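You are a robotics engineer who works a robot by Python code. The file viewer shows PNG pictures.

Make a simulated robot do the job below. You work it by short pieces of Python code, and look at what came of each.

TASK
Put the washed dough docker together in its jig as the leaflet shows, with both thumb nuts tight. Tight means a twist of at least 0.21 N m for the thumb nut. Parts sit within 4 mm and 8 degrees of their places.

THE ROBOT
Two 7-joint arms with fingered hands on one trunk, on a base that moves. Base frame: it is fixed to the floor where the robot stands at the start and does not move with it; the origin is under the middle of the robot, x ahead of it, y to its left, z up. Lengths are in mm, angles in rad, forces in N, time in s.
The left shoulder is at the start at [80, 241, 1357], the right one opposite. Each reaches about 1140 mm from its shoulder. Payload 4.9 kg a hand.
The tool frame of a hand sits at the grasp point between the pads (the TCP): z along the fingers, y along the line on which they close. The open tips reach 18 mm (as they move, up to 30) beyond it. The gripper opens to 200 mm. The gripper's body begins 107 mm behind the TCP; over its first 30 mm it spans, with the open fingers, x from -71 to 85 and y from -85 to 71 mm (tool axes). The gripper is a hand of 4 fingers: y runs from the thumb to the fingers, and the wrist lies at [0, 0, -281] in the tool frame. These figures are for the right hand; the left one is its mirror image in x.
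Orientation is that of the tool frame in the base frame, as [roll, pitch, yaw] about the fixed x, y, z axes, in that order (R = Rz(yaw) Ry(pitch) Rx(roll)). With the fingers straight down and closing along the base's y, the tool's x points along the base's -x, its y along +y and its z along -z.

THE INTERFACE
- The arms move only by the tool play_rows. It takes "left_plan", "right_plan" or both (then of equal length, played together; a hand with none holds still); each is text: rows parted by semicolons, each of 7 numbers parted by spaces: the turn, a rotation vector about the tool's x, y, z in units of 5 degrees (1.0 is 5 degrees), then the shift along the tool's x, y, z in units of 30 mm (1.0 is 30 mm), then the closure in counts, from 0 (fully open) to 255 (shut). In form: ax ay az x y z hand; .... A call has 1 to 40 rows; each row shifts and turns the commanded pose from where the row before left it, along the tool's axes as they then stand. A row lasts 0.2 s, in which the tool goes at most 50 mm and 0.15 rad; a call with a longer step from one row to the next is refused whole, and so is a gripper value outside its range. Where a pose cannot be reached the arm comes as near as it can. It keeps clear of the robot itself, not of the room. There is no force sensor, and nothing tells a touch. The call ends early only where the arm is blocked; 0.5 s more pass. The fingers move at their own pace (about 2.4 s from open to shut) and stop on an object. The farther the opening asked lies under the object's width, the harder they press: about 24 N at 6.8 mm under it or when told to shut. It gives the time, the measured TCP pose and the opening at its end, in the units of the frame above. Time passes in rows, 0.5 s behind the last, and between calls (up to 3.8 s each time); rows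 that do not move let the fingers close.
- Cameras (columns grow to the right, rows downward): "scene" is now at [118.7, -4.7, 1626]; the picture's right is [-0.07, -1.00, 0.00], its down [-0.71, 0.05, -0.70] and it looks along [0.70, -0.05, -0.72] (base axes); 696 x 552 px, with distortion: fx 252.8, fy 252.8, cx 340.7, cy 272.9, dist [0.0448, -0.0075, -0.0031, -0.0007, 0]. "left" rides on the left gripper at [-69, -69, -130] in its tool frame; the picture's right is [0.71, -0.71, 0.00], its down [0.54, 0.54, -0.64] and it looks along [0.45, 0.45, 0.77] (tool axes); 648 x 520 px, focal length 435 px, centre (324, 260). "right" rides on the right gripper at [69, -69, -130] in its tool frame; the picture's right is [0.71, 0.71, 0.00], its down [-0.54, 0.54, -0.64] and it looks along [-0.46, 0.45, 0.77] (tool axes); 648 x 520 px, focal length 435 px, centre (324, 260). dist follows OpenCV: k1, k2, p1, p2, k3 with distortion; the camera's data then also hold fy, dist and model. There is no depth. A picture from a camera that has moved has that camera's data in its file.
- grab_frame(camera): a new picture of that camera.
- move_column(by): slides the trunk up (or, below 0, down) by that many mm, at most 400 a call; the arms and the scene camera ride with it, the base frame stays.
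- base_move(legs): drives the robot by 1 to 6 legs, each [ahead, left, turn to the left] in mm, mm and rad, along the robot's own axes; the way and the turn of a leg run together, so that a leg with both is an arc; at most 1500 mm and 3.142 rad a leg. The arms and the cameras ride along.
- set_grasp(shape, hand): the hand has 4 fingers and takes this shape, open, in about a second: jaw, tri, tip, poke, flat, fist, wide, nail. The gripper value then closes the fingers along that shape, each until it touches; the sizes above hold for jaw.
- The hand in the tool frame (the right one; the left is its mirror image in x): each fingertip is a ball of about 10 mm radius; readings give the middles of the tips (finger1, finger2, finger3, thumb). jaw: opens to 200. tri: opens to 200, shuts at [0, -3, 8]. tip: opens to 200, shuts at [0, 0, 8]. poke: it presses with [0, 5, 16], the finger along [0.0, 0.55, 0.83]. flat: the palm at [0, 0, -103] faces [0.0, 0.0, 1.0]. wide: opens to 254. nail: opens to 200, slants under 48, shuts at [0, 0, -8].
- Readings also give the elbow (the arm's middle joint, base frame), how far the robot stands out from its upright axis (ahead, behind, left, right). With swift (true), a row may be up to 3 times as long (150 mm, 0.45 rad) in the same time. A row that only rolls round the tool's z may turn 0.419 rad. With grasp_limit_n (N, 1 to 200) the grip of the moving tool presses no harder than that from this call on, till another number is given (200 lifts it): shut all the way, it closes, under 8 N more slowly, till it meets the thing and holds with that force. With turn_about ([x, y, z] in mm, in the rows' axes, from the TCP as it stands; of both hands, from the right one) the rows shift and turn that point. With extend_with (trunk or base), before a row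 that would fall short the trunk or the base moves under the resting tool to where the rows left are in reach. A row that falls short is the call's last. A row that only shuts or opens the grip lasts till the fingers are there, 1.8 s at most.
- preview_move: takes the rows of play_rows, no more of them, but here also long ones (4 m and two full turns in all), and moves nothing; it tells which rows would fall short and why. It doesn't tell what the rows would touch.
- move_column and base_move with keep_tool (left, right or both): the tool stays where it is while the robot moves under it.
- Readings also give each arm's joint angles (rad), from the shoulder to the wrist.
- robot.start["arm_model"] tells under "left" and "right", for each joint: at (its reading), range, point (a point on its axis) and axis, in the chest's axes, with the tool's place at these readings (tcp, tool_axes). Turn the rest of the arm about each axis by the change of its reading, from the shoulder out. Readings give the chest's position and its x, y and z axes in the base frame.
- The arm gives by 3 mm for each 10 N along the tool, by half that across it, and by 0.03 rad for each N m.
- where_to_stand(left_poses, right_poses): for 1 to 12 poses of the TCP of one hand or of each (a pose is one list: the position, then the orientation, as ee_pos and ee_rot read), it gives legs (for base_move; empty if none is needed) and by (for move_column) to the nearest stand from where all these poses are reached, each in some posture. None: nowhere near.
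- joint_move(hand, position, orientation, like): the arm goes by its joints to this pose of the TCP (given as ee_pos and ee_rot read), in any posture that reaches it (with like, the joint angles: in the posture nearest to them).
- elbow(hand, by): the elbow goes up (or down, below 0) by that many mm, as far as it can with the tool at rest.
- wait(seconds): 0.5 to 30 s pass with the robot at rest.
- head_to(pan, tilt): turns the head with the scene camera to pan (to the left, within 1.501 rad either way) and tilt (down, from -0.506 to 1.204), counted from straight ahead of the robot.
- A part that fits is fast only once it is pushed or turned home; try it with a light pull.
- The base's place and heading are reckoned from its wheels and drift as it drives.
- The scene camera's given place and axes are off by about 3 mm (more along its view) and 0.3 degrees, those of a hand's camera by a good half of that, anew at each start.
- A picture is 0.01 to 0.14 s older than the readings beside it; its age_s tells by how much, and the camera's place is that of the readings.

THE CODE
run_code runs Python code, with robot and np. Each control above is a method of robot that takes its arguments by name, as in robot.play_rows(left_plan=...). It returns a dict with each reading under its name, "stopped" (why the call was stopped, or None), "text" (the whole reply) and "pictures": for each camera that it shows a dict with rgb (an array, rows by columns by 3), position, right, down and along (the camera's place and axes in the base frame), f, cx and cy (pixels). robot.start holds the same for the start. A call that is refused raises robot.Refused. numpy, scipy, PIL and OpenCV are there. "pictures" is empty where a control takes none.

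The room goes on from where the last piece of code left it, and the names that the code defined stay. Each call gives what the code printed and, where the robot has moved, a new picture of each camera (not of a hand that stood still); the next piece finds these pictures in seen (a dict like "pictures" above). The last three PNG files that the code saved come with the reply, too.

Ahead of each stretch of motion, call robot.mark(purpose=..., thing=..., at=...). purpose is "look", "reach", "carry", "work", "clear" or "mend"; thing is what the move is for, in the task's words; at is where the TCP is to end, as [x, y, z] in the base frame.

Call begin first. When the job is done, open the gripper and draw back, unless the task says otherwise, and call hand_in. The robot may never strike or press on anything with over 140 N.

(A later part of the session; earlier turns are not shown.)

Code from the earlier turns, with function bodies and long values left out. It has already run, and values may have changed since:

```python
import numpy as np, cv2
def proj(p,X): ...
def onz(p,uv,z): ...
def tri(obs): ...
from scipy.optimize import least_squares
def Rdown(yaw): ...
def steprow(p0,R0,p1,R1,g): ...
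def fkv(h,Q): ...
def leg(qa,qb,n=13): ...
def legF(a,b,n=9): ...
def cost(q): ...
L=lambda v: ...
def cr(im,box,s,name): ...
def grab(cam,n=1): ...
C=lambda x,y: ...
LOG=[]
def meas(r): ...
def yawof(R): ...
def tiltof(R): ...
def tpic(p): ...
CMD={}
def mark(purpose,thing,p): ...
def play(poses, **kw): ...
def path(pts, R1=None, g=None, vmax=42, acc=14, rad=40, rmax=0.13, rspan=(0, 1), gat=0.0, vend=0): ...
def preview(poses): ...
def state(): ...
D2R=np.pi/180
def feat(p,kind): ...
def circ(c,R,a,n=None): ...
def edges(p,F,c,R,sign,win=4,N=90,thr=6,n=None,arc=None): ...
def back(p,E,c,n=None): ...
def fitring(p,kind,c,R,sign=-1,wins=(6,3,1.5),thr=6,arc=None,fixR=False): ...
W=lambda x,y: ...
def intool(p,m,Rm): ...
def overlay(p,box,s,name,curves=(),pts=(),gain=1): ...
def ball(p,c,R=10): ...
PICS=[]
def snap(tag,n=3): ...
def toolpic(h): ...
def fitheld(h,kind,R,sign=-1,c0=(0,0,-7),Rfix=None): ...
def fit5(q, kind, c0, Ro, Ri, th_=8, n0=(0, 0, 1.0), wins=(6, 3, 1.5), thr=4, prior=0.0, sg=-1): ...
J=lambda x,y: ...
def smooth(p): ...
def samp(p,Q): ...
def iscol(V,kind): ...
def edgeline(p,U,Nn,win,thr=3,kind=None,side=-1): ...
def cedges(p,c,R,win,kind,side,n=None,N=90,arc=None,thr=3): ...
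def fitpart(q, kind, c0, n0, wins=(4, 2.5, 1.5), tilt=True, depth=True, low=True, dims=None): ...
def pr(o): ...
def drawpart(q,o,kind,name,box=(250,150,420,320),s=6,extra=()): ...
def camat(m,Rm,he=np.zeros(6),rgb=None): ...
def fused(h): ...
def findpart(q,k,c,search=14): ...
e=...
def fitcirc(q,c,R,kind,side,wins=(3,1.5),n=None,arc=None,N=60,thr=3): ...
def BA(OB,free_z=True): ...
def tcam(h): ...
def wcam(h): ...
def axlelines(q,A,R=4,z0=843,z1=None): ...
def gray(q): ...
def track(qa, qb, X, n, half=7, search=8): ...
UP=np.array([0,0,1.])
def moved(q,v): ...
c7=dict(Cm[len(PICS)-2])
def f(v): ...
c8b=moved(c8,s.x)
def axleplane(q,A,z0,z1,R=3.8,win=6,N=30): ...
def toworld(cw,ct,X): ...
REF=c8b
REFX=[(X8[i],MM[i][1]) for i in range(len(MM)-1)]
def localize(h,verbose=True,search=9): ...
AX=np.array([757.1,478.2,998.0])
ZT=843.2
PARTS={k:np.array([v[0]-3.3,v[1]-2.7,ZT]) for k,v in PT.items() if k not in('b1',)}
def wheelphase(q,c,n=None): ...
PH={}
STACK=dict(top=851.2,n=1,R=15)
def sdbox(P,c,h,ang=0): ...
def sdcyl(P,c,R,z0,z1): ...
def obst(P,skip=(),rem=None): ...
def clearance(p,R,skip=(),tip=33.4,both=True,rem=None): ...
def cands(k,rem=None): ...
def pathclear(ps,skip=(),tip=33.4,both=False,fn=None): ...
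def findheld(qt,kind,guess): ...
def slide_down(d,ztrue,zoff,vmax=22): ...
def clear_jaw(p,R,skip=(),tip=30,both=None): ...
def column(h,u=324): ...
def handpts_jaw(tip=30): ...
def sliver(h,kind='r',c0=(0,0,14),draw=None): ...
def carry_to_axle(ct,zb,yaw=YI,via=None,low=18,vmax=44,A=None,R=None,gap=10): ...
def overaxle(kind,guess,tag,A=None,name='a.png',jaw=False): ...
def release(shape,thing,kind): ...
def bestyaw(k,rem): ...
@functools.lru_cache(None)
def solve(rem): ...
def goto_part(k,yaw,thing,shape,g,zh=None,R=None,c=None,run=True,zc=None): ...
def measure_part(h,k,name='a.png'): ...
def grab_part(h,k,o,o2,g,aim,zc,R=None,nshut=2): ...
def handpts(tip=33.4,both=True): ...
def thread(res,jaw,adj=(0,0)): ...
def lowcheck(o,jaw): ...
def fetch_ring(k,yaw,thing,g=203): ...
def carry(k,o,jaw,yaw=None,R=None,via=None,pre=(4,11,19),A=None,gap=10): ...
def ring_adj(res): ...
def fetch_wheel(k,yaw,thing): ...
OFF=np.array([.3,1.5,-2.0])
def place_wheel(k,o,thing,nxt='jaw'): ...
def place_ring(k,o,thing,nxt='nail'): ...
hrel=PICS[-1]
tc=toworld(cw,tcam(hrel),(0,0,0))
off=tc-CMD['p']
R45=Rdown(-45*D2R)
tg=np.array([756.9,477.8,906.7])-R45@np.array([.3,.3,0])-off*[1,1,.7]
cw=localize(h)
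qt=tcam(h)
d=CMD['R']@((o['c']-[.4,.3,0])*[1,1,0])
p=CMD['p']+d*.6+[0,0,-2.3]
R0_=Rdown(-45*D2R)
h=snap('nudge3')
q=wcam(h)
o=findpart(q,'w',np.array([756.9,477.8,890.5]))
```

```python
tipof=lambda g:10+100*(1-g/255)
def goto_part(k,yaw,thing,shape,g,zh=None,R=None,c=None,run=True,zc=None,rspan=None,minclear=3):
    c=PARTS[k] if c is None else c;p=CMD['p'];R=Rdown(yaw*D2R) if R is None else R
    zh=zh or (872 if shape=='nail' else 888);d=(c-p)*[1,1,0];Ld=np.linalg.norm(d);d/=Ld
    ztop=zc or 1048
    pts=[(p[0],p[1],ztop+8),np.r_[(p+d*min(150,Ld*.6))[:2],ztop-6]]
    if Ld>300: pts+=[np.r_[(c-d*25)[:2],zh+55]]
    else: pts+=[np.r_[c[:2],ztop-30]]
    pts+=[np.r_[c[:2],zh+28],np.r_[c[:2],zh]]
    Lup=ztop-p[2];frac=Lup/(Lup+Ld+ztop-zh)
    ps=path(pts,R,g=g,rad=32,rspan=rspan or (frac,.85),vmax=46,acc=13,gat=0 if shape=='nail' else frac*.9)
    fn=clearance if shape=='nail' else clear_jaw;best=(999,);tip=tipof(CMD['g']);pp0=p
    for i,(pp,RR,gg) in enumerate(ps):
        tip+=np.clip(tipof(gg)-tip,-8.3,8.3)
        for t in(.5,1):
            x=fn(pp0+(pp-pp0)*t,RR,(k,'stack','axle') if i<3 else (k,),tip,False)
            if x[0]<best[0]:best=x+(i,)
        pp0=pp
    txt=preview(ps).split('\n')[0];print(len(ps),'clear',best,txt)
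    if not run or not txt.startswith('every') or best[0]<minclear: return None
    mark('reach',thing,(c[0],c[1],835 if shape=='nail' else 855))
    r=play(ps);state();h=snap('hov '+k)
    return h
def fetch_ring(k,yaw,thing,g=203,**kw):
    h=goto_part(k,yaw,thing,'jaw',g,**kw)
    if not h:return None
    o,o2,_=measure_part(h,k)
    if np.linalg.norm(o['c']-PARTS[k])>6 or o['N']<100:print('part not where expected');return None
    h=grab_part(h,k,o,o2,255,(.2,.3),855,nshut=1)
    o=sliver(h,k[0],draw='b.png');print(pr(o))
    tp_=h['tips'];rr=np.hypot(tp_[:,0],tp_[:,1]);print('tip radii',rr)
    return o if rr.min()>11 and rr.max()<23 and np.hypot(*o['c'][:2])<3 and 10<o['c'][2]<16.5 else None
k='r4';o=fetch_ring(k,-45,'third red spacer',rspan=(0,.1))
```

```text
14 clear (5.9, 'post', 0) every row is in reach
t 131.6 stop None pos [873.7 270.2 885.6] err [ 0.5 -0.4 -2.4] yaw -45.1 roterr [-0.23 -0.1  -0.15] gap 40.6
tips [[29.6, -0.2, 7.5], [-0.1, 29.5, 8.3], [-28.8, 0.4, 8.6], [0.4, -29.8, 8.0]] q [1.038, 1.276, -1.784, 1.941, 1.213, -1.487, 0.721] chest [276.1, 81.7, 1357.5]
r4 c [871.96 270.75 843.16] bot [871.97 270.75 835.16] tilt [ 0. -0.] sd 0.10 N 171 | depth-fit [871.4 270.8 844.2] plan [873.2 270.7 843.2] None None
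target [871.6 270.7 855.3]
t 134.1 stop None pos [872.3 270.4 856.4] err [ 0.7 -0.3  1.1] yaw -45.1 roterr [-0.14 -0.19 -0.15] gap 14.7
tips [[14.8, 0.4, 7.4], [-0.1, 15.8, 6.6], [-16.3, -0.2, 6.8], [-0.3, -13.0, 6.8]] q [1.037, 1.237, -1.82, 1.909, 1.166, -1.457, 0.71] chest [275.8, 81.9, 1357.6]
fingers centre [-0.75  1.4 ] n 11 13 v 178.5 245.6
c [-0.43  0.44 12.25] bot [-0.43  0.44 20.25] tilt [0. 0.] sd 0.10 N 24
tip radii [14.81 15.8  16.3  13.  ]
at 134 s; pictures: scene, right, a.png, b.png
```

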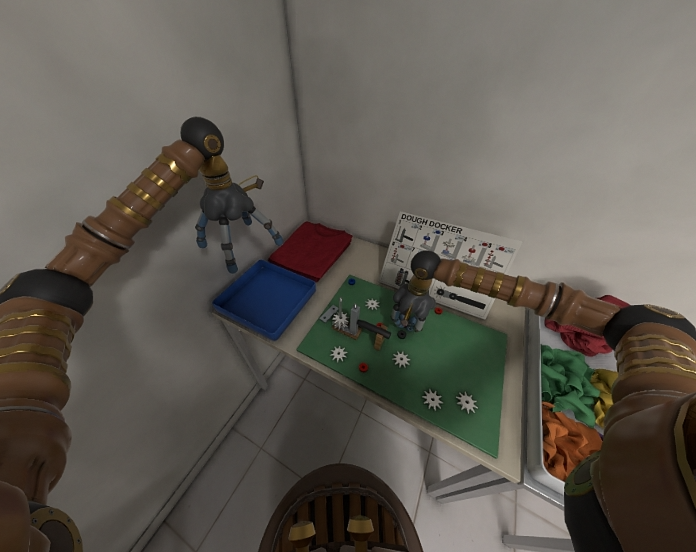

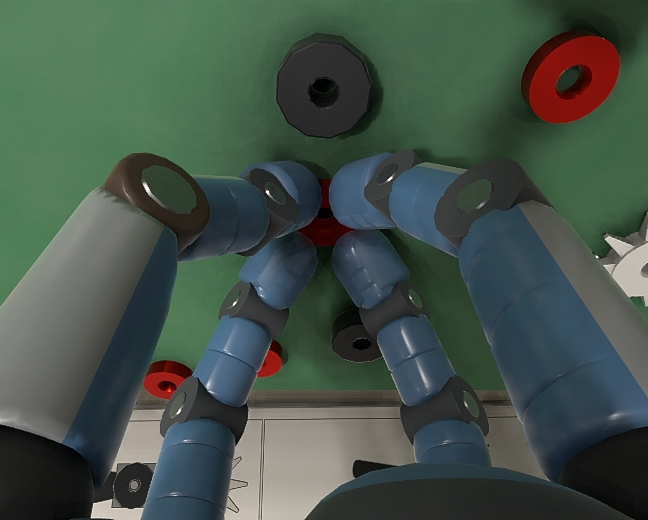

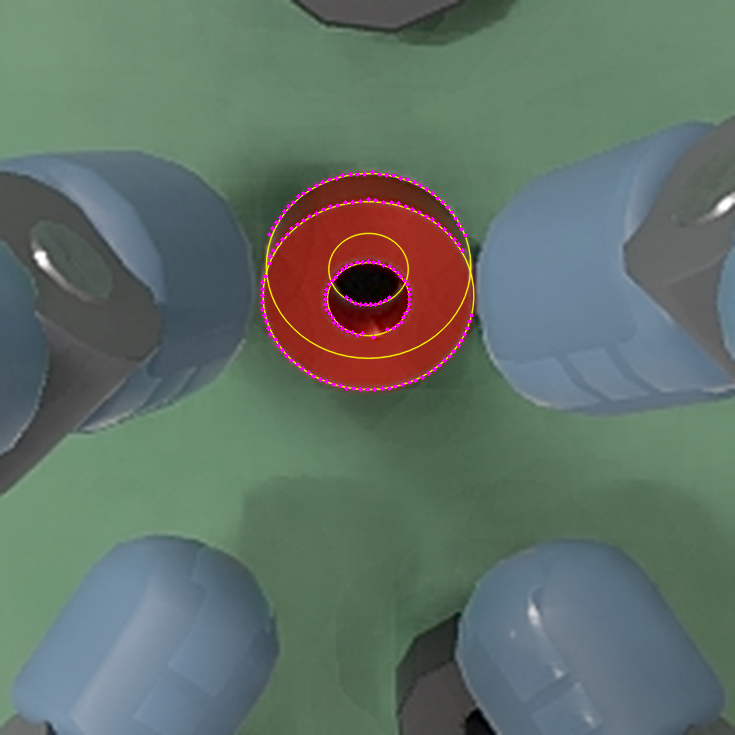

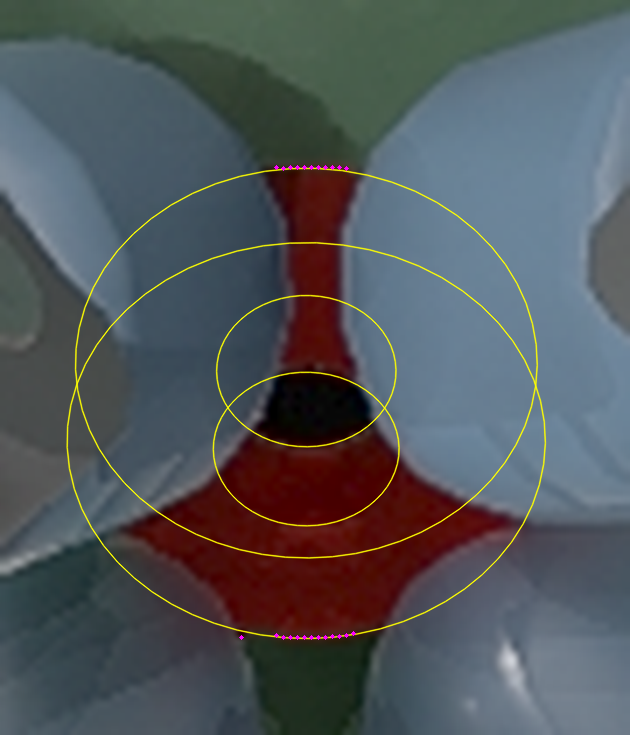

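```python
def release(shape,thing,kind):
    p=CMD['p'];mark('clear',thing,(p[0],p[1],1045))
    if isinstance(shape,str): r=robot.set_grasp(shape=shape,hand='right');CMD['r']=r;CMD['g']=0
    else: r=play([(p,CMD['R'],shape)])
    h=snap('rel '+thing);cw=localize(h)
    if cw['ok'][0]<6: cw=wcam(h)
    z=STACK['top']+7.95;best=None
    for dx,dy in((0,0),(1.3,0),(-1.3,0),(0,1.3),(0,-1.3)):
        try:o=fitpart(cw,kind,np.array([AX[0]+dx,AX[1]+dy,z]),(0,0,-1.),tilt=False)
        except Exception:continue
        if best is None or o['N']>best['N']:best=o
    o=best;print('seat expected %.1f'%z,pr(o),'phase %.1f'%wheelphase(cw,o['c'])[0] if kind=='w' else '')
    STACK['top']=z;STACK['n']+=1
    u=proj(cw,o['c']);b=(int(u[0])-110,max(0,int(u[1])-110),int(u[0])+110,int(u[1])+80)
    drawpart(cw,o,kind,'c.png',box=b,s=3.5);return h,cw,o
STACK['top']=890.6
ok=place_ring('r4',o,'third red spacer',nxt=188);print(ok)
for k in [k for k in PARTS if k[0]=='w']:
    c=PARTS[k];ys=[y for y in -45+(PH[k]-18)+36*np.arange(-3,4) if -120<y<25]
    print(k,[(round(y,1),)+clear_jaw((c[0],c[1],855),Rdown(y*D2R),(k,),36) for y in ys])
```

```text
14 (18.4, 'k1', array([871., 271., 877.])) every row is in reach
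t 137.9 stop None pos [ 755.8  478.8 1029.7] err [-0.4  2.1 -0.5] yaw -45.1 roterr [-0.23 -0.1  -0.15] gap 14.0
fingers centre [-0.25  1.2 ] n 13 6 v 173.4 241.2
loc [ 0.39  0.9  -0.64] [ 0.11 -0.1   0.08] inl (11, 4) of 13 med 0.12
c [ 0.62 -0.46 13.65] bot [ 0.62 -0.46 21.65] tilt [0. 0.] sd 0.07 N 19
true-cmd [ 0.8  2.2 -0.8] axle-bot [ 0.79 -0.81 -9.83] axle-mid [  0.81  -0.82 -13.83]
adj [-0.53 -0.34]
t 140.3 stop None pos [756.2 476.2 925.7] err [-0.3  0.7  0.2] yaw -45.1 roterr [-0.23 -0.1  -0.15] gap 14.8
tips [[15.8, 0.7, 6.6], [0.4, 15.8, 5.6], [-16.2, 0.1, 6.2], [-0.5, -12.8, 6.3]] q [0.548, 1.297, -1.676, 1.847, 1.272, -1.55, 1.089] chest [276.4, 84.0, 1355.7]
loc [ 0.89  1.19 -0.97] [0.01 0.   0.02] inl (3, 3) of 5 med 0.12
ring still in the fingers 0.49
t 141.2 stop None pos [756.2 475.8 925.3] err [-0.3  0.2 -0.2] yaw -45.1 roterr [-0.23 -0.1  -0.15] gap 51.5
loc [ 0.54  0.57 -1.56] [ 0.06 -0.09  0.03] inl (4, 3) of 5 med 0.09
seat expected 898.6 c [756.5  476.93 898.06] bot [756.5  476.93 890.06] tilt [-0.  0.] sd 0.13 N 151 
True
w1 [(np.float64(-118.7), 27.8, 'w2'), (np.float64(-82.7), 17.1, 'w2'), (np.float64(-46.7), 17.6, 'w2'), (np.float64(-10.7), 26.9, 'w2')]
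w2 [(np.float64(-105.7), 30.3, 'w1'), (np.float64(-69.7), 14.1, 'w1'), (np.float64(-33.7), 24.5, 'w1'), (np.float64(2.3), 19.2, 'w1')]
w4 [(np.float64(-90.9), -11.9, 'handle'), (np.float64(-54.9), 11.1, 'handle'), (np.float64(-18.9), -24.0, 'handle'), (np.float64(17.1), 1.3, 'cradle')]
w5 [(np.float64(-114.6), 6.0, 'handle'), (np.float64(-78.6), 0.6, 'stack'), (np.float64(-42.6), 9.0, 'stack'), (np.float64(-6.6), 2.4, 'post')]
w6 [(np.float64(-111.1), 40.4, 'r7'), (np.float64(-75.1), 34.5, 'post'), (np.float64(-39.1), 16.2, 'post'), (np.float64(-3.1), 45.3, 'handle')]
at 141 s; pictures: scene, right, a.png, b.png, c.png
```

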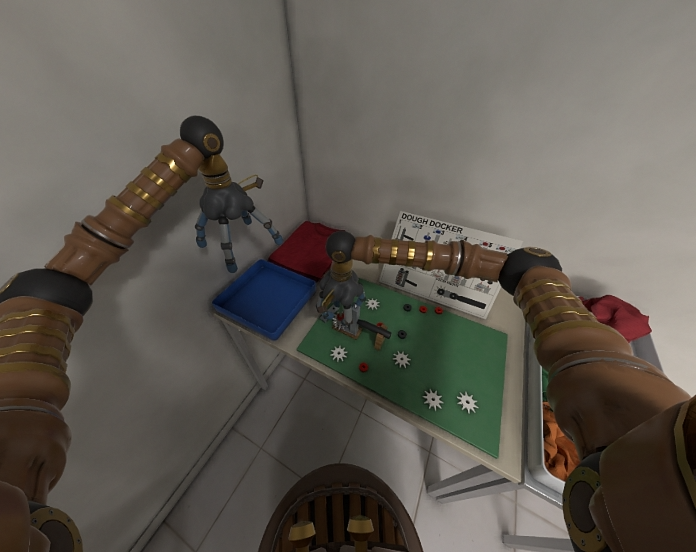

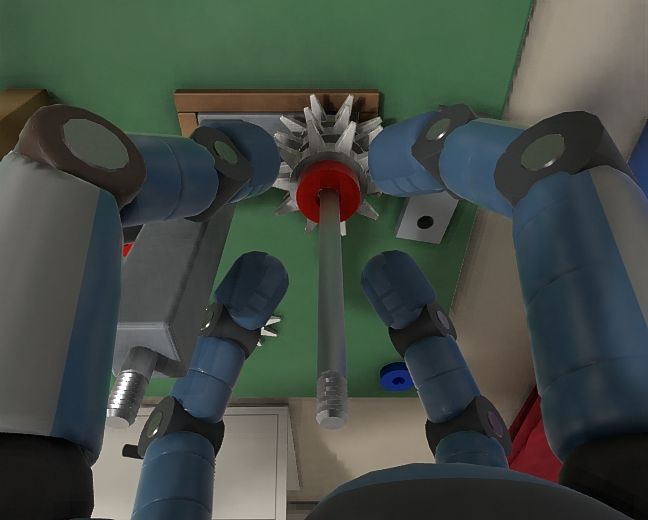

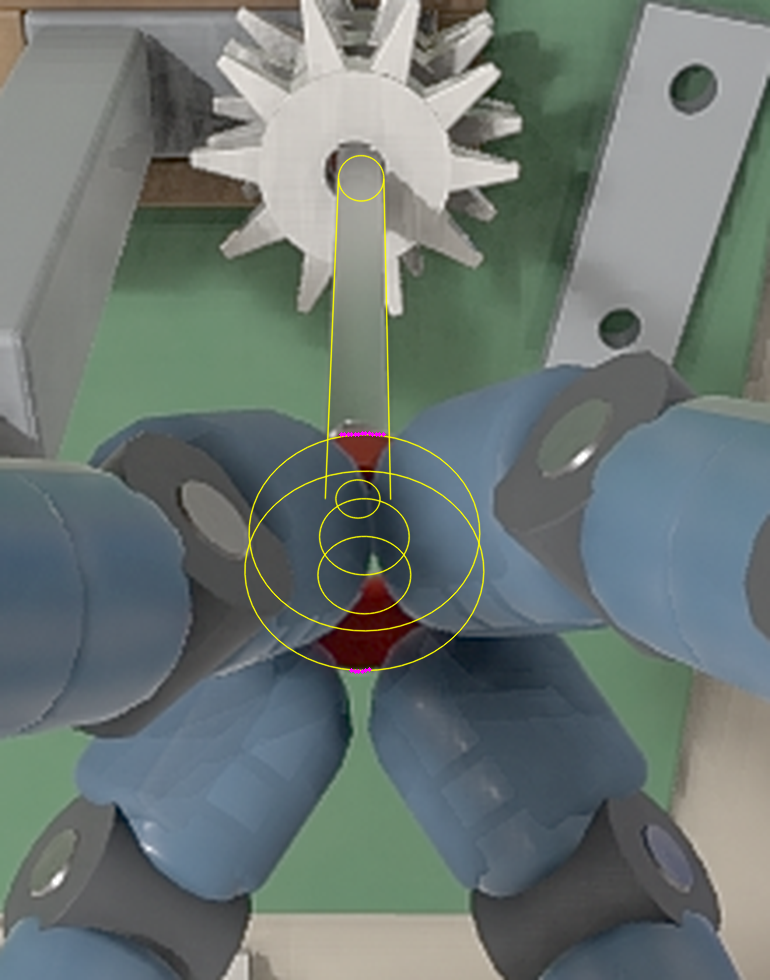

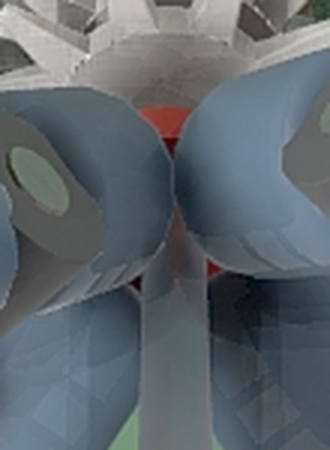

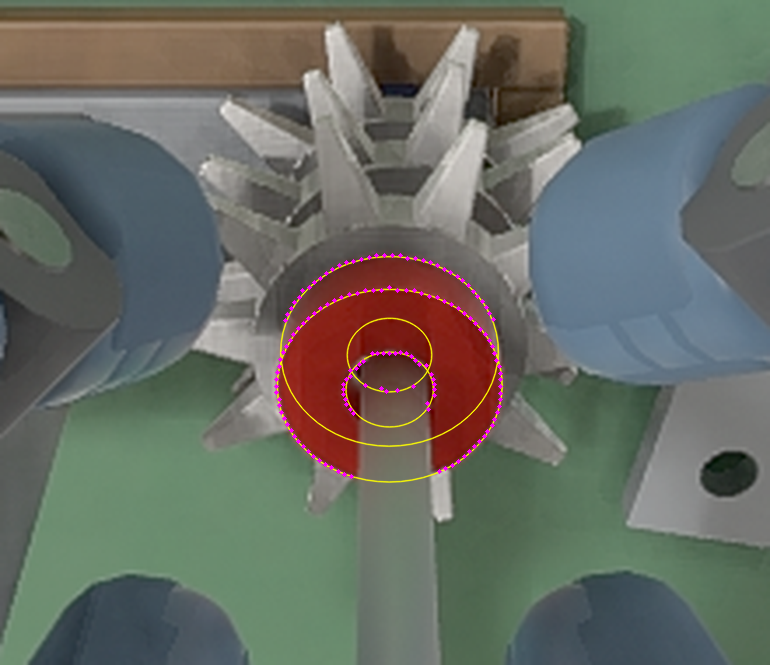

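```python
def fetch_wheelj(k,yaw,thing,**kw):
    h=goto_part(k,yaw,thing,'jaw',188,**kw)
    if not h:return None
    o,o2,ph=measure_part(h,k)
    if np.linalg.norm(o['c']-PARTS[k])>6 or o['N']<60:print('part not where expected');return None
    if abs(o2['c'][2]-ZT)>3:o2=o
    h=grab_part(h,k,o,o2,255,(.2,.3),855,nshut=1)
    overlay(h,(240,130,410,300),4.5,'b.png',gain=1.5)
    tp_=h['tips'];rr=np.hypot(tp_[:,0],tp_[:,1]);print('tip radii',rr)
    return h
k='w5';h=fetch_wheelj(k,-42.6,'fourth wheel')
if h:
    mark('carry','fourth wheel',(757,478,925));p=CMD['p'];R=CMD['R']
    r=play([(p+[0,0,z],R,255) for z in (4,11,19)]);state();h=snap('lift w5');overlay(h,(240,130,410,300),6,'c.png',gain=1.5)
```

```text
11 clear (7.9, 'post', 0) every row is in reach
t 143.8 stop None pos [657.2 433.9 885.3] err [-1.2 -0.3 -2.7] yaw -42.9 roterr [-0.11  0.02 -0.31] gap 51.8
tips [[35.9, 0.3, 8.7], [0.2, 36.3, 8.2], [-36.5, -0.4, 8.0], [0.1, -36.2, 7.8]] q [0.569, 1.237, -1.806, 2.063, 1.164, -1.534, 1.276] chest [276.7, 82.6, 1355.7]
w5 c [659.11 431.54 843.16] bot [659.11 431.54 835.16] tilt [0. 0.] sd 0.13 N 132 | depth-fit [658.5 431.5 844.2] plan [658.5 434.2 843.2] (np.float64(20.409053626743137), np.float64(0.5959636806518145)) 20.447324541319606
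target [659.2 431.2 855.3]
t 146.2 stop None pos [659.6 431.9 855.8] err [0.4 0.7 0.5] yaw -42.9 roterr [-0.11  0.02 -0.31] gap 34.4
tips [[28.0, 0.1, 9.2], [0.3, 31.3, 8.7], [-31.2, -0.2, 9.1], [-0.5, -26.0, 8.0]] q [0.583, 1.203, -1.85, 2.035, 1.112, -1.504, 1.255] chest [276.4, 82.5, 1355.8]
tip radii [28.  31.3 31.2 26. ]
t 147.3 stop None pos [659.1 430.8 873.6] err [-0.1 -0.4 -0.7] yaw -42.9 roterr [-0.11  0.02 -0.31] gap 34.4
tips [[28.0, 0.1, 9.2], [0.3, 31.3, 8.7], [-29.6, -0.9, 9.4], [-0.5, -26.0, 8.0]] q [0.581, 1.227, -1.829, 2.056, 1.143, -1.518, 1.265] chest [276.6, 82.5, 1356.0]
at 147 s; pictures: scene, right, a.png, b.png, c.png
```

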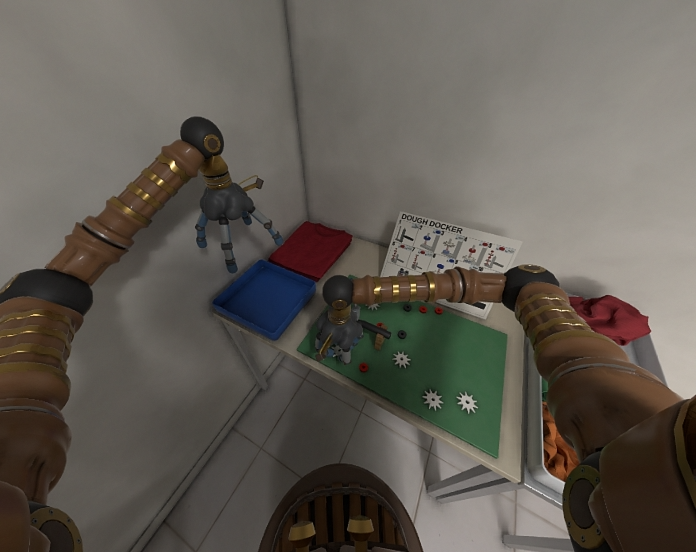

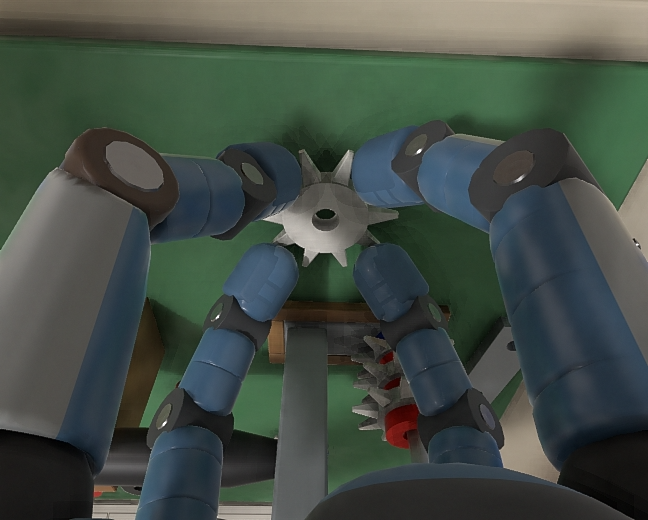

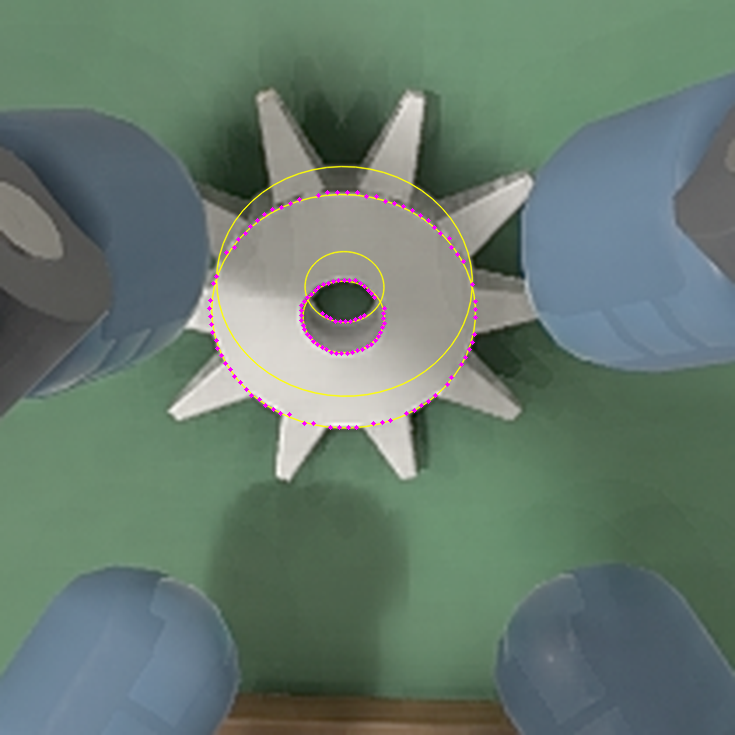

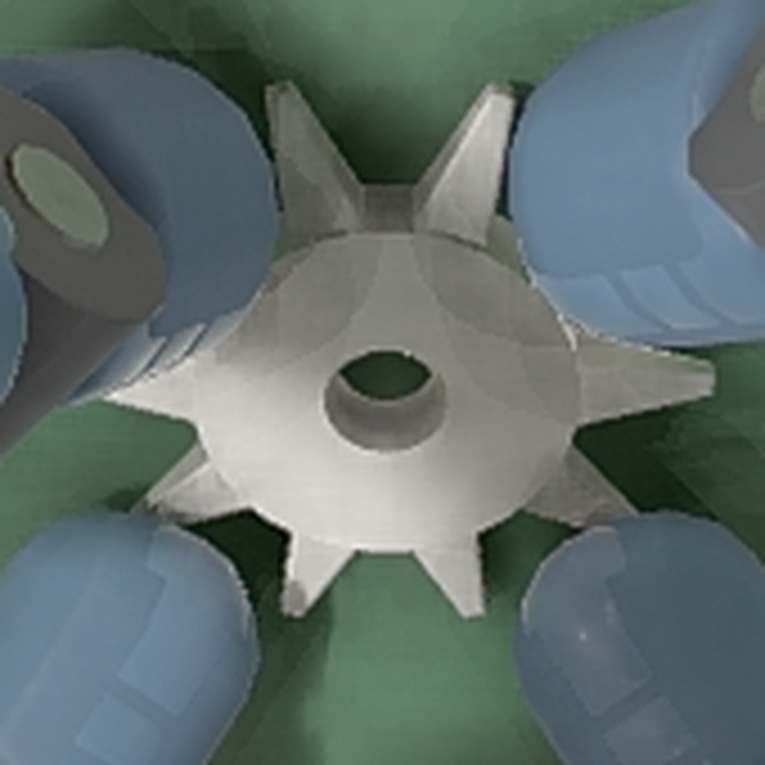

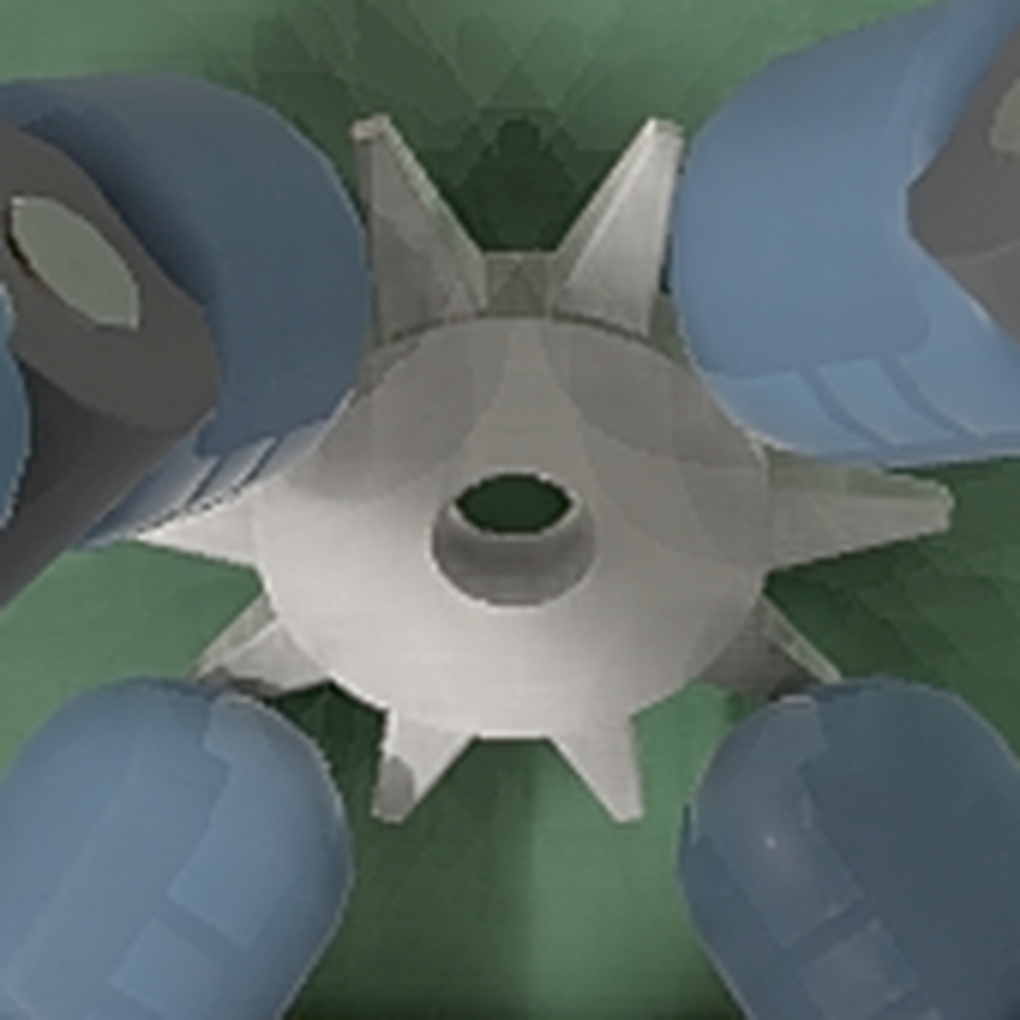

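```python
o0=findheld(tcam(PICS[-2]),'w',(0,0,12.5));o=findheld(tcam(h),'w',(0,0,12.5));print(pr(o0));print(pr(o))
def overaxle(kind,guess,tag,A=None,name='a.png',jaw=False):
    A=AX if A is None else A
    h=snap(tag);qt=tcam(h);o=sliver(h,kind) if (jaw and kind!='w') else findheld(qt,kind,guess);cw=localize(h)
    bot=toworld(cw,qt,o['bot']);mid=toworld(cw,qt,(o['c']+o['bot'])/2)
    print(pr(o));print('true-cmd',(toworld(cw,qt,(0,0,0))-CMD['p']).round(1),'axle-bot',(A-bot).round(2),'axle-mid',(A-mid).round(2))
    drawpart(qt,o,kind,name,box=(220,50,440,330),s=3.5,extra=axlelines(cw,A,z0=STACK['top']))
    return h,o,cw,bot,mid
def thread(res,jaw,adj=(0,0),minN=None,gap=3.):
    h,o,cw,bot,mid=res;d=AX-mid;d[:2]+=adj
    good=np.hypot(*d[:2])<4.5 and cw['ok'][0]>=7 and cw['ok'][1]>=2 and o['N']>=(minN or (14 if jaw else 90)) and np.degrees(np.hypot(*o['n'][:2]))<7 and 3<bot[2]-AX[2]<18
    if not good: print('NOT threading');return False
    zt=max(924,STACK['top']+gap+o['bot'][2]+(0 if jaw else 3))
    r=slide_down(d,zt,-1.);state()
    return r['stopped'] is None and abs(LOG[-1]['m'][2]-CMD['p'][2])<4.5
def place_wheelj(k,o,thing,nxt=188,pre=(4,11,19)):
    mark('carry',thing,(757,478,max(925,STACK['top']+24)))
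    res=carry(k,o,True,pre=pre)
    if res and thread(res,True,minN=75) and lowcheck(res[1],False):
        h,cw,o=release(nxt,thing,'w');return abs(o['c'][2]-STACK['top'])<4
    return False
if np.linalg.norm(o['c']-o0['c'])<2.5 and np.degrees(np.hypot(*o['n'][:2]))<4:
    p=CMD['p'];PARTS.pop('w5')
    # straight up past the post, then over
    tg=AX-Rdown(-45*D2R)@o['bot']-OFF+[0,0,10]
    ps=path([(p[0]-2,p[1],1046),(tg[0],tg[1],1046),tg],Rdown(-45*D2R),rad=35,vmax=42,acc=13)
    cl=pathclear(ps,tip=29,fn=clear_jaw,skip=());print(cl,preview(ps).split('\n')[0])
    if cl[0]>5:
        r=play(ps);res=overaxle('w',o['c'],'axle w5',jaw=True)
        if thread(res,True,minN=75) and lowcheck(res[1],False): h,cw,o=release(186,'fourth wheel','w')
```

```text
c [ 0.41  0.75 11.55] bot [ 0.53  0.71 19.55] tilt [ 0.8 -0.3] sd 0.11 N 131
c [ 0.35  0.73 10.94] bot [ 0.53  0.52 18.93] tilt [ 1.3 -1.5] sd 0.12 N 130
(18.5, 'stack', array([659., 431., 877.])) every row is in reach
t 149.7 stop None pos [ 757.   475.6 1028. ] err [ 0.2 -0.3 -0.9] yaw -45.3 roterr [-0.23 -0.02 -0.26] gap 34.4
loc [ 0.65  0.79 -0.92] [ 0.09 -0.06 -0.03] inl (8, 4) of 10 med 0.10
c [-0.05  1.18 11.68] bot [ 0.11  1.04 19.68] tilt [ 1.1 -1. ] sd 0.15 N 119
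true-cmd [ 1.   1.  -1.3] axle-bot [-1.44  0.44 -9.95] axle-mid [ -1.53   0.44 -13.95]
t 152.0 stop None pos [755.1 476.7 923.5] err [-0.2  0.3 -1.5] yaw -45.3 roterr [-0.15 -0.1  -0.26] gap 34.4
tips [[27.4, -0.9, 8.7], [0.3, 31.3, 8.7], [-29.8, 1.1, 9.2], [-0.5, -26.0, 8.0]] q [0.546, 1.288, -1.676, 1.845, 1.265, -1.552, 1.089] chest [276.2, 83.8, 1356.8]
low c [ 0.13  1.08 11.34] bot [ 0.36  0.91 19.33] tilt [ 1.6 -1.2] sd 0.14 N 78
t 153.0 stop None pos [755.  476.5 923.7] err [-0.3  0.1 -1.3] yaw -45.3 roterr [-0.15 -0.1  -0.26] gap 55.4
loc [ 0.73  0.36 -1.6 ] [-0.05 -0.09  0.05] inl (3, 2) of 6 med 0.30
seat expected 906.5 c [755.7  478.28 906.98] bot [755.7  478.28 898.98] tilt [-0.  0.] sd 0.14 N 94 phase 16.8
at 153 s; pictures: scene, right, a.png, c.png
```

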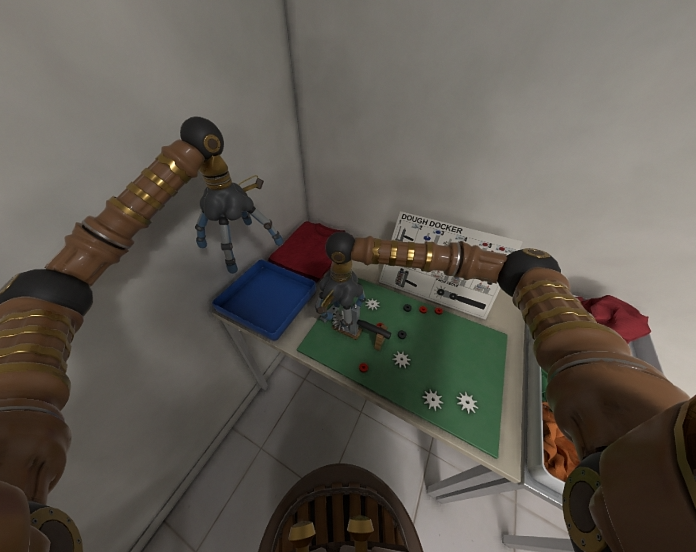

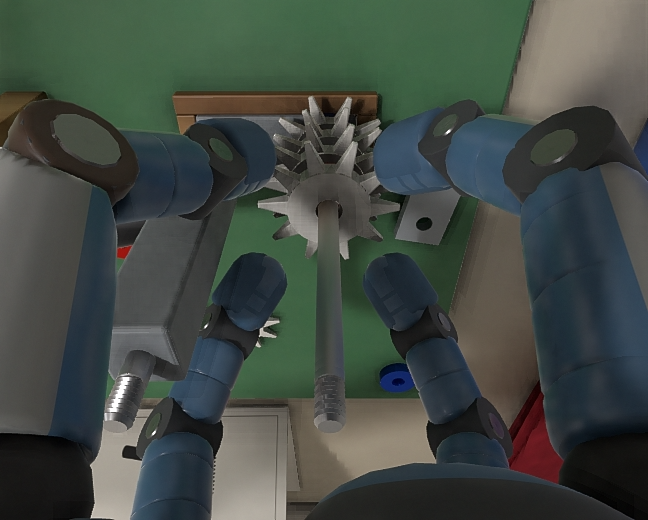

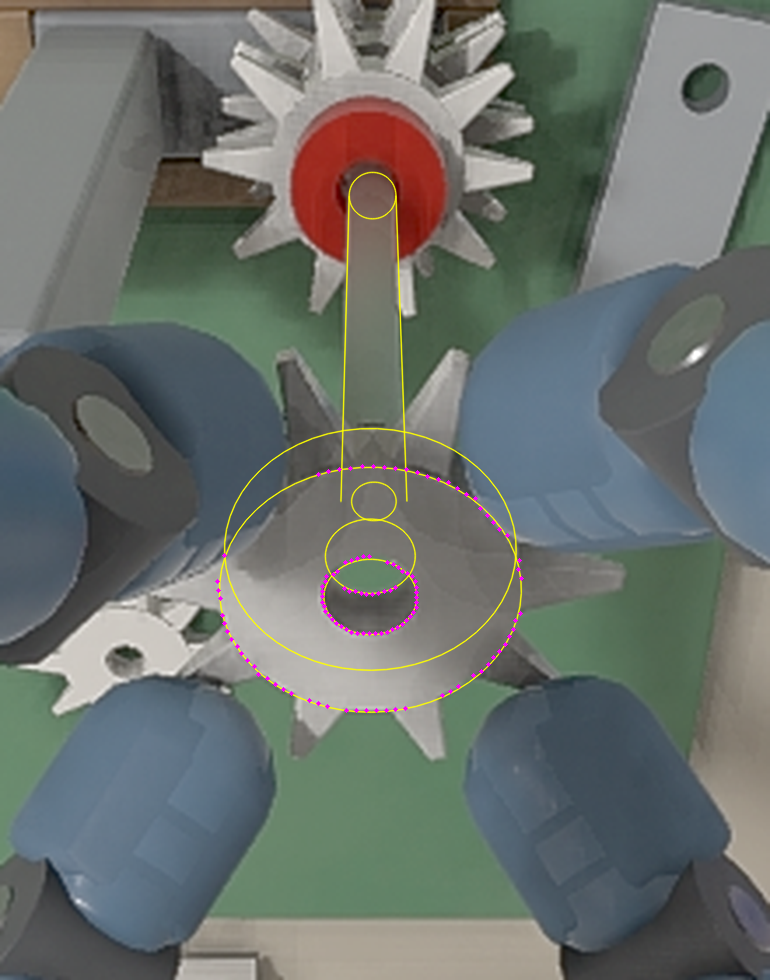

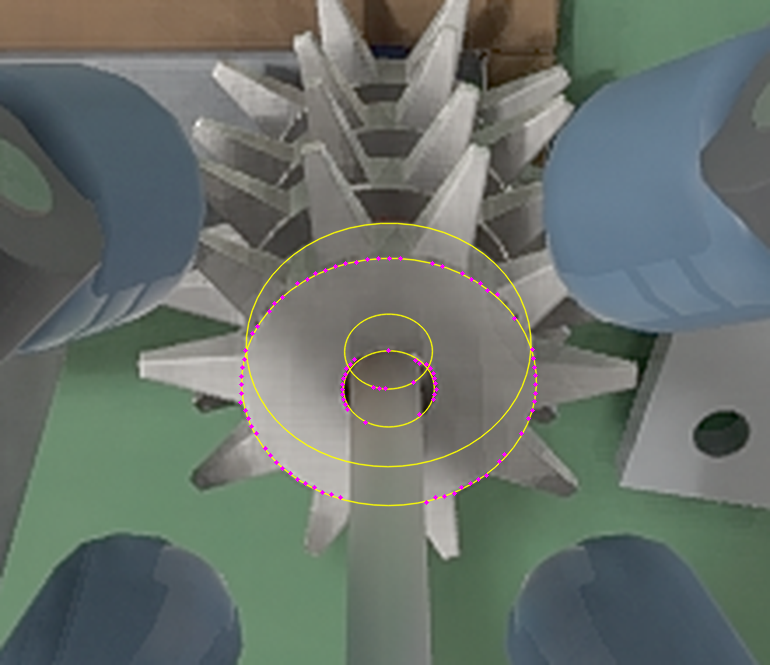

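```python
bytag=lambda t:[x for x in PICS if x['tag']==t][-1]
Lf=np.array([x for x,n in REFX if x[0]>1030]);cl_=Lf.mean(0);nl_=np.linalg.svd(Lf-cl_)[2][2];print(cl_,nl_,np.std((Lf-cl_)@nl_))
hA=bytag('axle r2');cA=localize(hA);hB=bytag('rel first red spacer');cB=localize(hB);hC=bytag('axle w7');cC=localize(hC)
REFS=[(REF,x,n) for x,n in REFX]
mk=np.zeros((520,648),np.uint8);mk[330:500,250:285]=255;mk[330:395,165:200]=255;mk[440:505,232:285]=255
for u in cv2.goodFeaturesToTrack(cv2.cvtColor(hA['rgb'],cv2.COLOR_RGB2GRAY),12,.02,10,mask=mk).astype(float): REFS.append((cA,back(cA,u,cl_,nl_)[0],nl_))
for u,z in [((211,36),840),((359,36),840),((212,50),840),((25,68),924),((33,91),924),((81,70),924),((76,90),924),((54,150),924),((93,150),924),((113,34),835),((405,50),843),((444,57),843),((419,73),843),((291,311),830)]:
    X=onz(cA,u,z);obs=[(cA,np.array(u,float))]
    for it in range(2):
        obs=obs[:1]
        for q_ in(c8b,c7,cB,cC):
            v,s=track(cA,q_,X,UP,half=6,search=7)
            if s>.9:obs.append((q_,v))
        if len(obs)>=3:X2,e=tri(obs);X=X2 if max(e)<.6 and abs(X2[2]-z)<12 else X
    print(u,len(obs),X.round(1),e if len(obs)>=3 else None)
    if len(obs)>=3 and max(e)<.6 or z==840:REFS.append((cA,X,UP))
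def localize(h,verbose=True,search=9):
    q0=wcam(h);Xs=[];Us=[]
    for ref,X,n in REFS:
        u,s=track(ref,q0,X,n,search=search,half=6 if ref is not REF else 7)
        if s>.87:Xs.append(X);Us.append(u)
    if len(Xs)<2: q0['ok']=(0,0);print('loc failed');return q0
    Xs=np.array(Xs);Us=np.array(Us)
    f=lambda v:np.r_[((proj(moved(q0,v),Xs)-Us)/.15).ravel(),v[:3]/1.5,v[3:]/.002]
    s=least_squares(f,np.zeros(6),loss='soft_l1',x_scale='jac');s=least_squares(f,s.x,loss='cauchy',x_scale='jac');e=np.linalg.norm(s.fun[:-6].reshape(-1,2),axis=1)*.15
    q=moved(q0,s.x);q['ok']=(int((e<.5).sum()),int(((e<.5)&(Xs[:,0]<900)).sum()))
    if verbose:print('loc',s.x[:3].round(2),np.degrees(s.x[3:]).round(2),'inl',q['ok'],'of',len(e),'med %.2f'%np.median(e))
    return q
for t in('axle r3','axle r4','axle w5','rel fourth wheel'):localize(bytag(t))
k='r1';o=fetch_ring(k,-45,'fourth red spacer')
```

```text
[1073.36  349.86  898.8 ] [ 0.87  0.02 -0.49] 0.3580712832084701
loc [ 0.25  0.27 -0.85] [ 0.16 -0.05  0.11] inl (11, 4) of 13 med 0.08
loc [ 0.2   0.44 -2.07] [-0.01 -0.13 -0.  ] inl (14, 6) of 15 med 0.15
loc [-0.18  1.3  -2.36] [ 0.07 -0.2   0.03] inl (26, 7) of 27 med 0.12
(211, 36) 5 [734.1 403.2 839.4] [0.0, 0.0, 0.1, 0.1, 0.1]
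(359, 36) 5 [733.7 502.3 840.7] [0.2, 0.0, 0.3, 0.1, 0.1]
(212, 50) 5 [742.9 402.8 840.3] [0.4, 0.1, 0.1, 0.2, 0.1]
(25, 68) 1 [729.7 324.9 924. ] None
(33, 91) 3 [744.2 318.7 915.4] [0.2, 0.1, 0.2]
(81, 70) 1 [730.6 353.3 924. ] None
(76, 90) 1 [740.8 347.  924. ] None
(54, 150) 1 [775.2 321.8 924. ] None
(93, 150) 1 [775.1 344.4 924. ] None
(113, 34) 4 [732.8 339.1 840.6] [0.5, 0.2, 0.5, 0.4]
(405, 50) 5 [741.5 533.4 843. ] [0.1, 0.0, 0.2, 0.1, 0.0]
(444, 57) 4 [746.3 560.8 842.4] [0.2, 0.1, 0.0, 0.1]
(419, 73) 5 [756.5 545.1 843. ] [0.1, 0.2, 0.1, 0.6, 0.2]
(291, 311) 1 [1012.   443.6  830. ] None
loc [-0.01  1.93 -1.12] [ 0.08 -0.06  0.08] inl (28, 11) of 33 med 0.10
loc [ 0.16  0.87 -0.97] [ 0.12 -0.16  0.08] inl (29, 10) of 32 med 0.10
loc [ 0.61  1.03 -0.99] [ 0.06 -0.07 -0.04] inl (21, 10) of 25 med 0.08
loc [ 0.89  0.37 -1.26] [-0.01 -0.06 -0.01] inl (5, 4) of 10 med 0.43
13 clear (7.6, 'post', 0) every row is in reach
t 156.1 stop None pos [654.2 340.2 886.6] err [-0.1 -1.8 -1.4] yaw -45.3 roterr [-0.15 -0.1  -0.26] gap 40.0
tips [[29.5, -0.4, 8.2], [-0.4, 30.0, 9.0], [-29.8, -0.3, 7.8], [-0.5, -29.6, 8.4]] q [0.794, 1.229, -1.892, 2.269, 1.101, -1.56, 1.306] chest [277.7, 82.0, 1354.7]
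r1 c [654.76 341.74 843.17] bot [654.76 341.74 835.17] tilt [ 0. -0.] sd 0.12 N 177 | depth-fit [653.7 341.8 845.1] plan [654.3 342.  843.2] None None
target [654.  341.8 855.6]
t 158.6 stop None pos [654.6 341.3 855.9] err [ 0.5 -0.5  0.3] yaw -45.3 roterr [-0.15 -0.1  -0.26] gap 15.7
tips [[15.8, 0.0, 7.3], [-0.1, 14.6, 6.3], [-14.8, 0.5, 6.6], [0.5, -13.1, 6.7]] q [0.799, 1.201, -1.951, 2.229, 1.044, -1.52, 1.288] chest [275.0, 83.0, 1357.9]
fingers centre [0.5  0.75] n 14 9 v 175.5 244.5
c [ 1.33  0.13 11.65] bot [ 1.33  0.13 19.65] tilt [0. 0.] sd 0.20 N 23
tip radii [15.8  14.6  14.81 13.11]
at 159 s; pictures: scene, right, a.png, b.png
```

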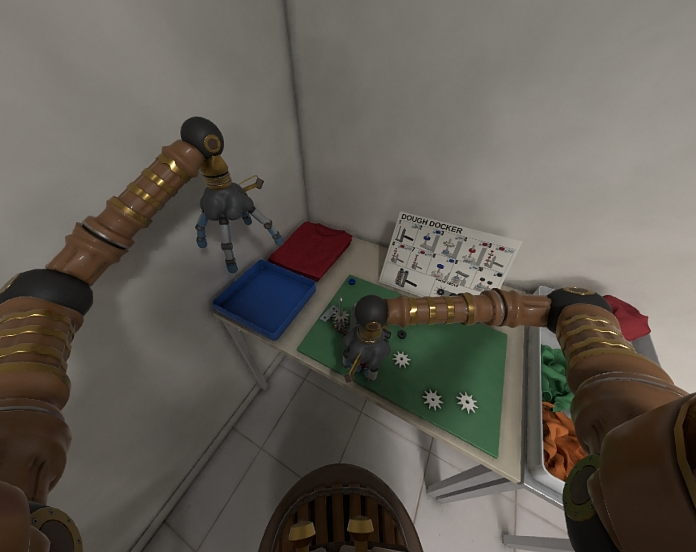

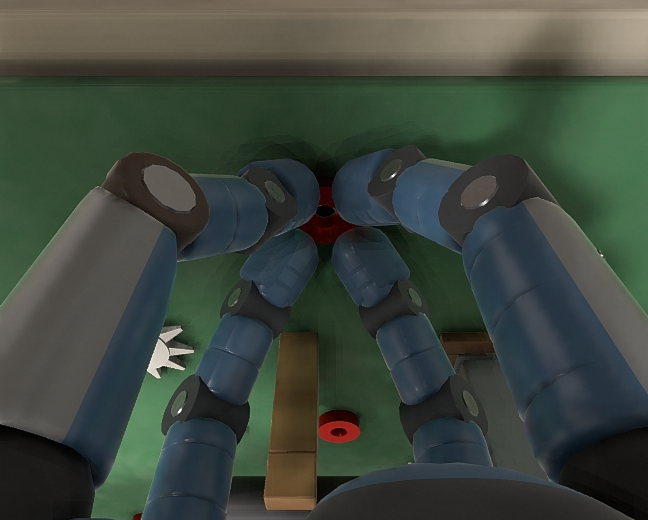

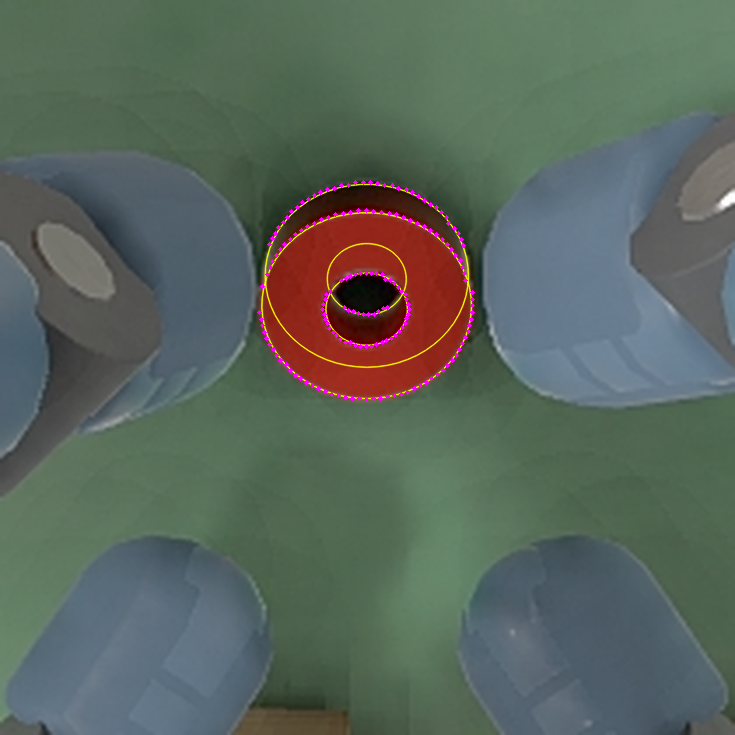

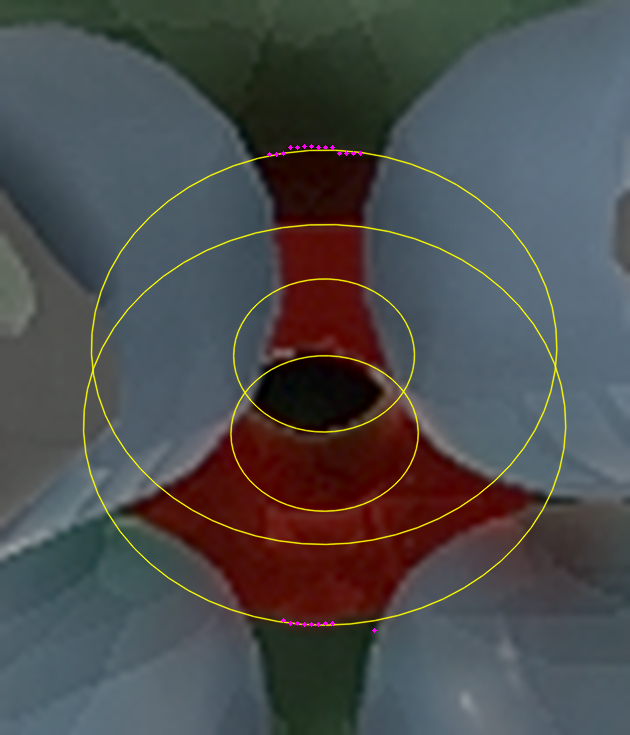

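```python
OFF=np.array([.7,1.5,-1.4])
def place_ring(k,o,thing,nxt=188,via=None):
    mark('carry',thing,(757,478,max(925,STACK['top']+25)))
    res=carry(k,o,True,via=via)
    if res and thread(res,True,ring_adj(res)):
        h=snap('low');qt=tcam(h)
        red=iscol(smooth(qt)[170:186,316:332],k[0]).mean();print('ring still in the fingers %.2f'%red)
        overlay(h,(270,140,380,290),3,'b.png',gain=1.8)
        if red<.1:return False
        h,cw,o=release(nxt,thing,k[0]);return abs(o['c'][2]-STACK['top'])<4
    return False
p=CMD['p']
ok=place_ring('r1',o,'fourth red spacer',via=[(p[0],p[1],960),(p[0]+25,p[1]+45,1042)]);print(ok)
```

```text
13 (27.0, 'stud', array([ 735.,  451., 1042.])) every row is in reach
t 161.7 stop None pos [ 755.8  476.5 1027.3] err [-1.4  0.8 -1.7] yaw -45.3 roterr [-0.23 -0.02 -0.26] gap 15.4
fingers centre [0.3  0.75] n 16 9 v 172.8 240.4
loc [-0.47  0.17 -1.26] [ 0.04 -0.07  0.07] inl (25, 10) of 28 med 0.11
c [ 0.63 -0.21 14.25] bot [ 0.63 -0.21 22.25] tilt [0. 0.] sd 0.07 N 25
true-cmd [-0.9  0.4 -1.9] axle-bot [ 1.31  1.88 -6.89] axle-mid [  1.32   1.87 -10.89]
adj [-0.22 -0.3 ]
t 164.0 stop None pos [757.6 477.  932.3] err [-0.8 -0.2 -0.5] yaw -45.3 roterr [-0.23 -0.02 -0.26] gap 15.4
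tips [[15.8, 0.0, 7.3], [-0.1, 14.6, 6.3], [-15.2, -0.6, 6.6], [0.0, -13.1, 6.6]] q [0.546, 1.297, -1.662, 1.845, 1.278, -1.56, 1.086] chest [276.6, 84.1, 1357.0]
ring still in the fingers 0.56
t 165.1 stop None pos [758.  477.  932.3] err [-0.3 -0.3 -0.5] yaw -45.3 roterr [-0.15 -0.1  -0.26] gap 52.6
loc [ 0.5   0.43 -0.85] [ 0.03 -0.13 -0.02] inl (9, 8) of 13 med 0.20
seat expected 914.5 c [757.64 479.23 912.8 ] bot [757.64 479.23 904.8 ] tilt [-0.  0.] sd 0.11 N 153 
True
at 165 s; pictures: scene, right, a.png, b.png, c.png
```

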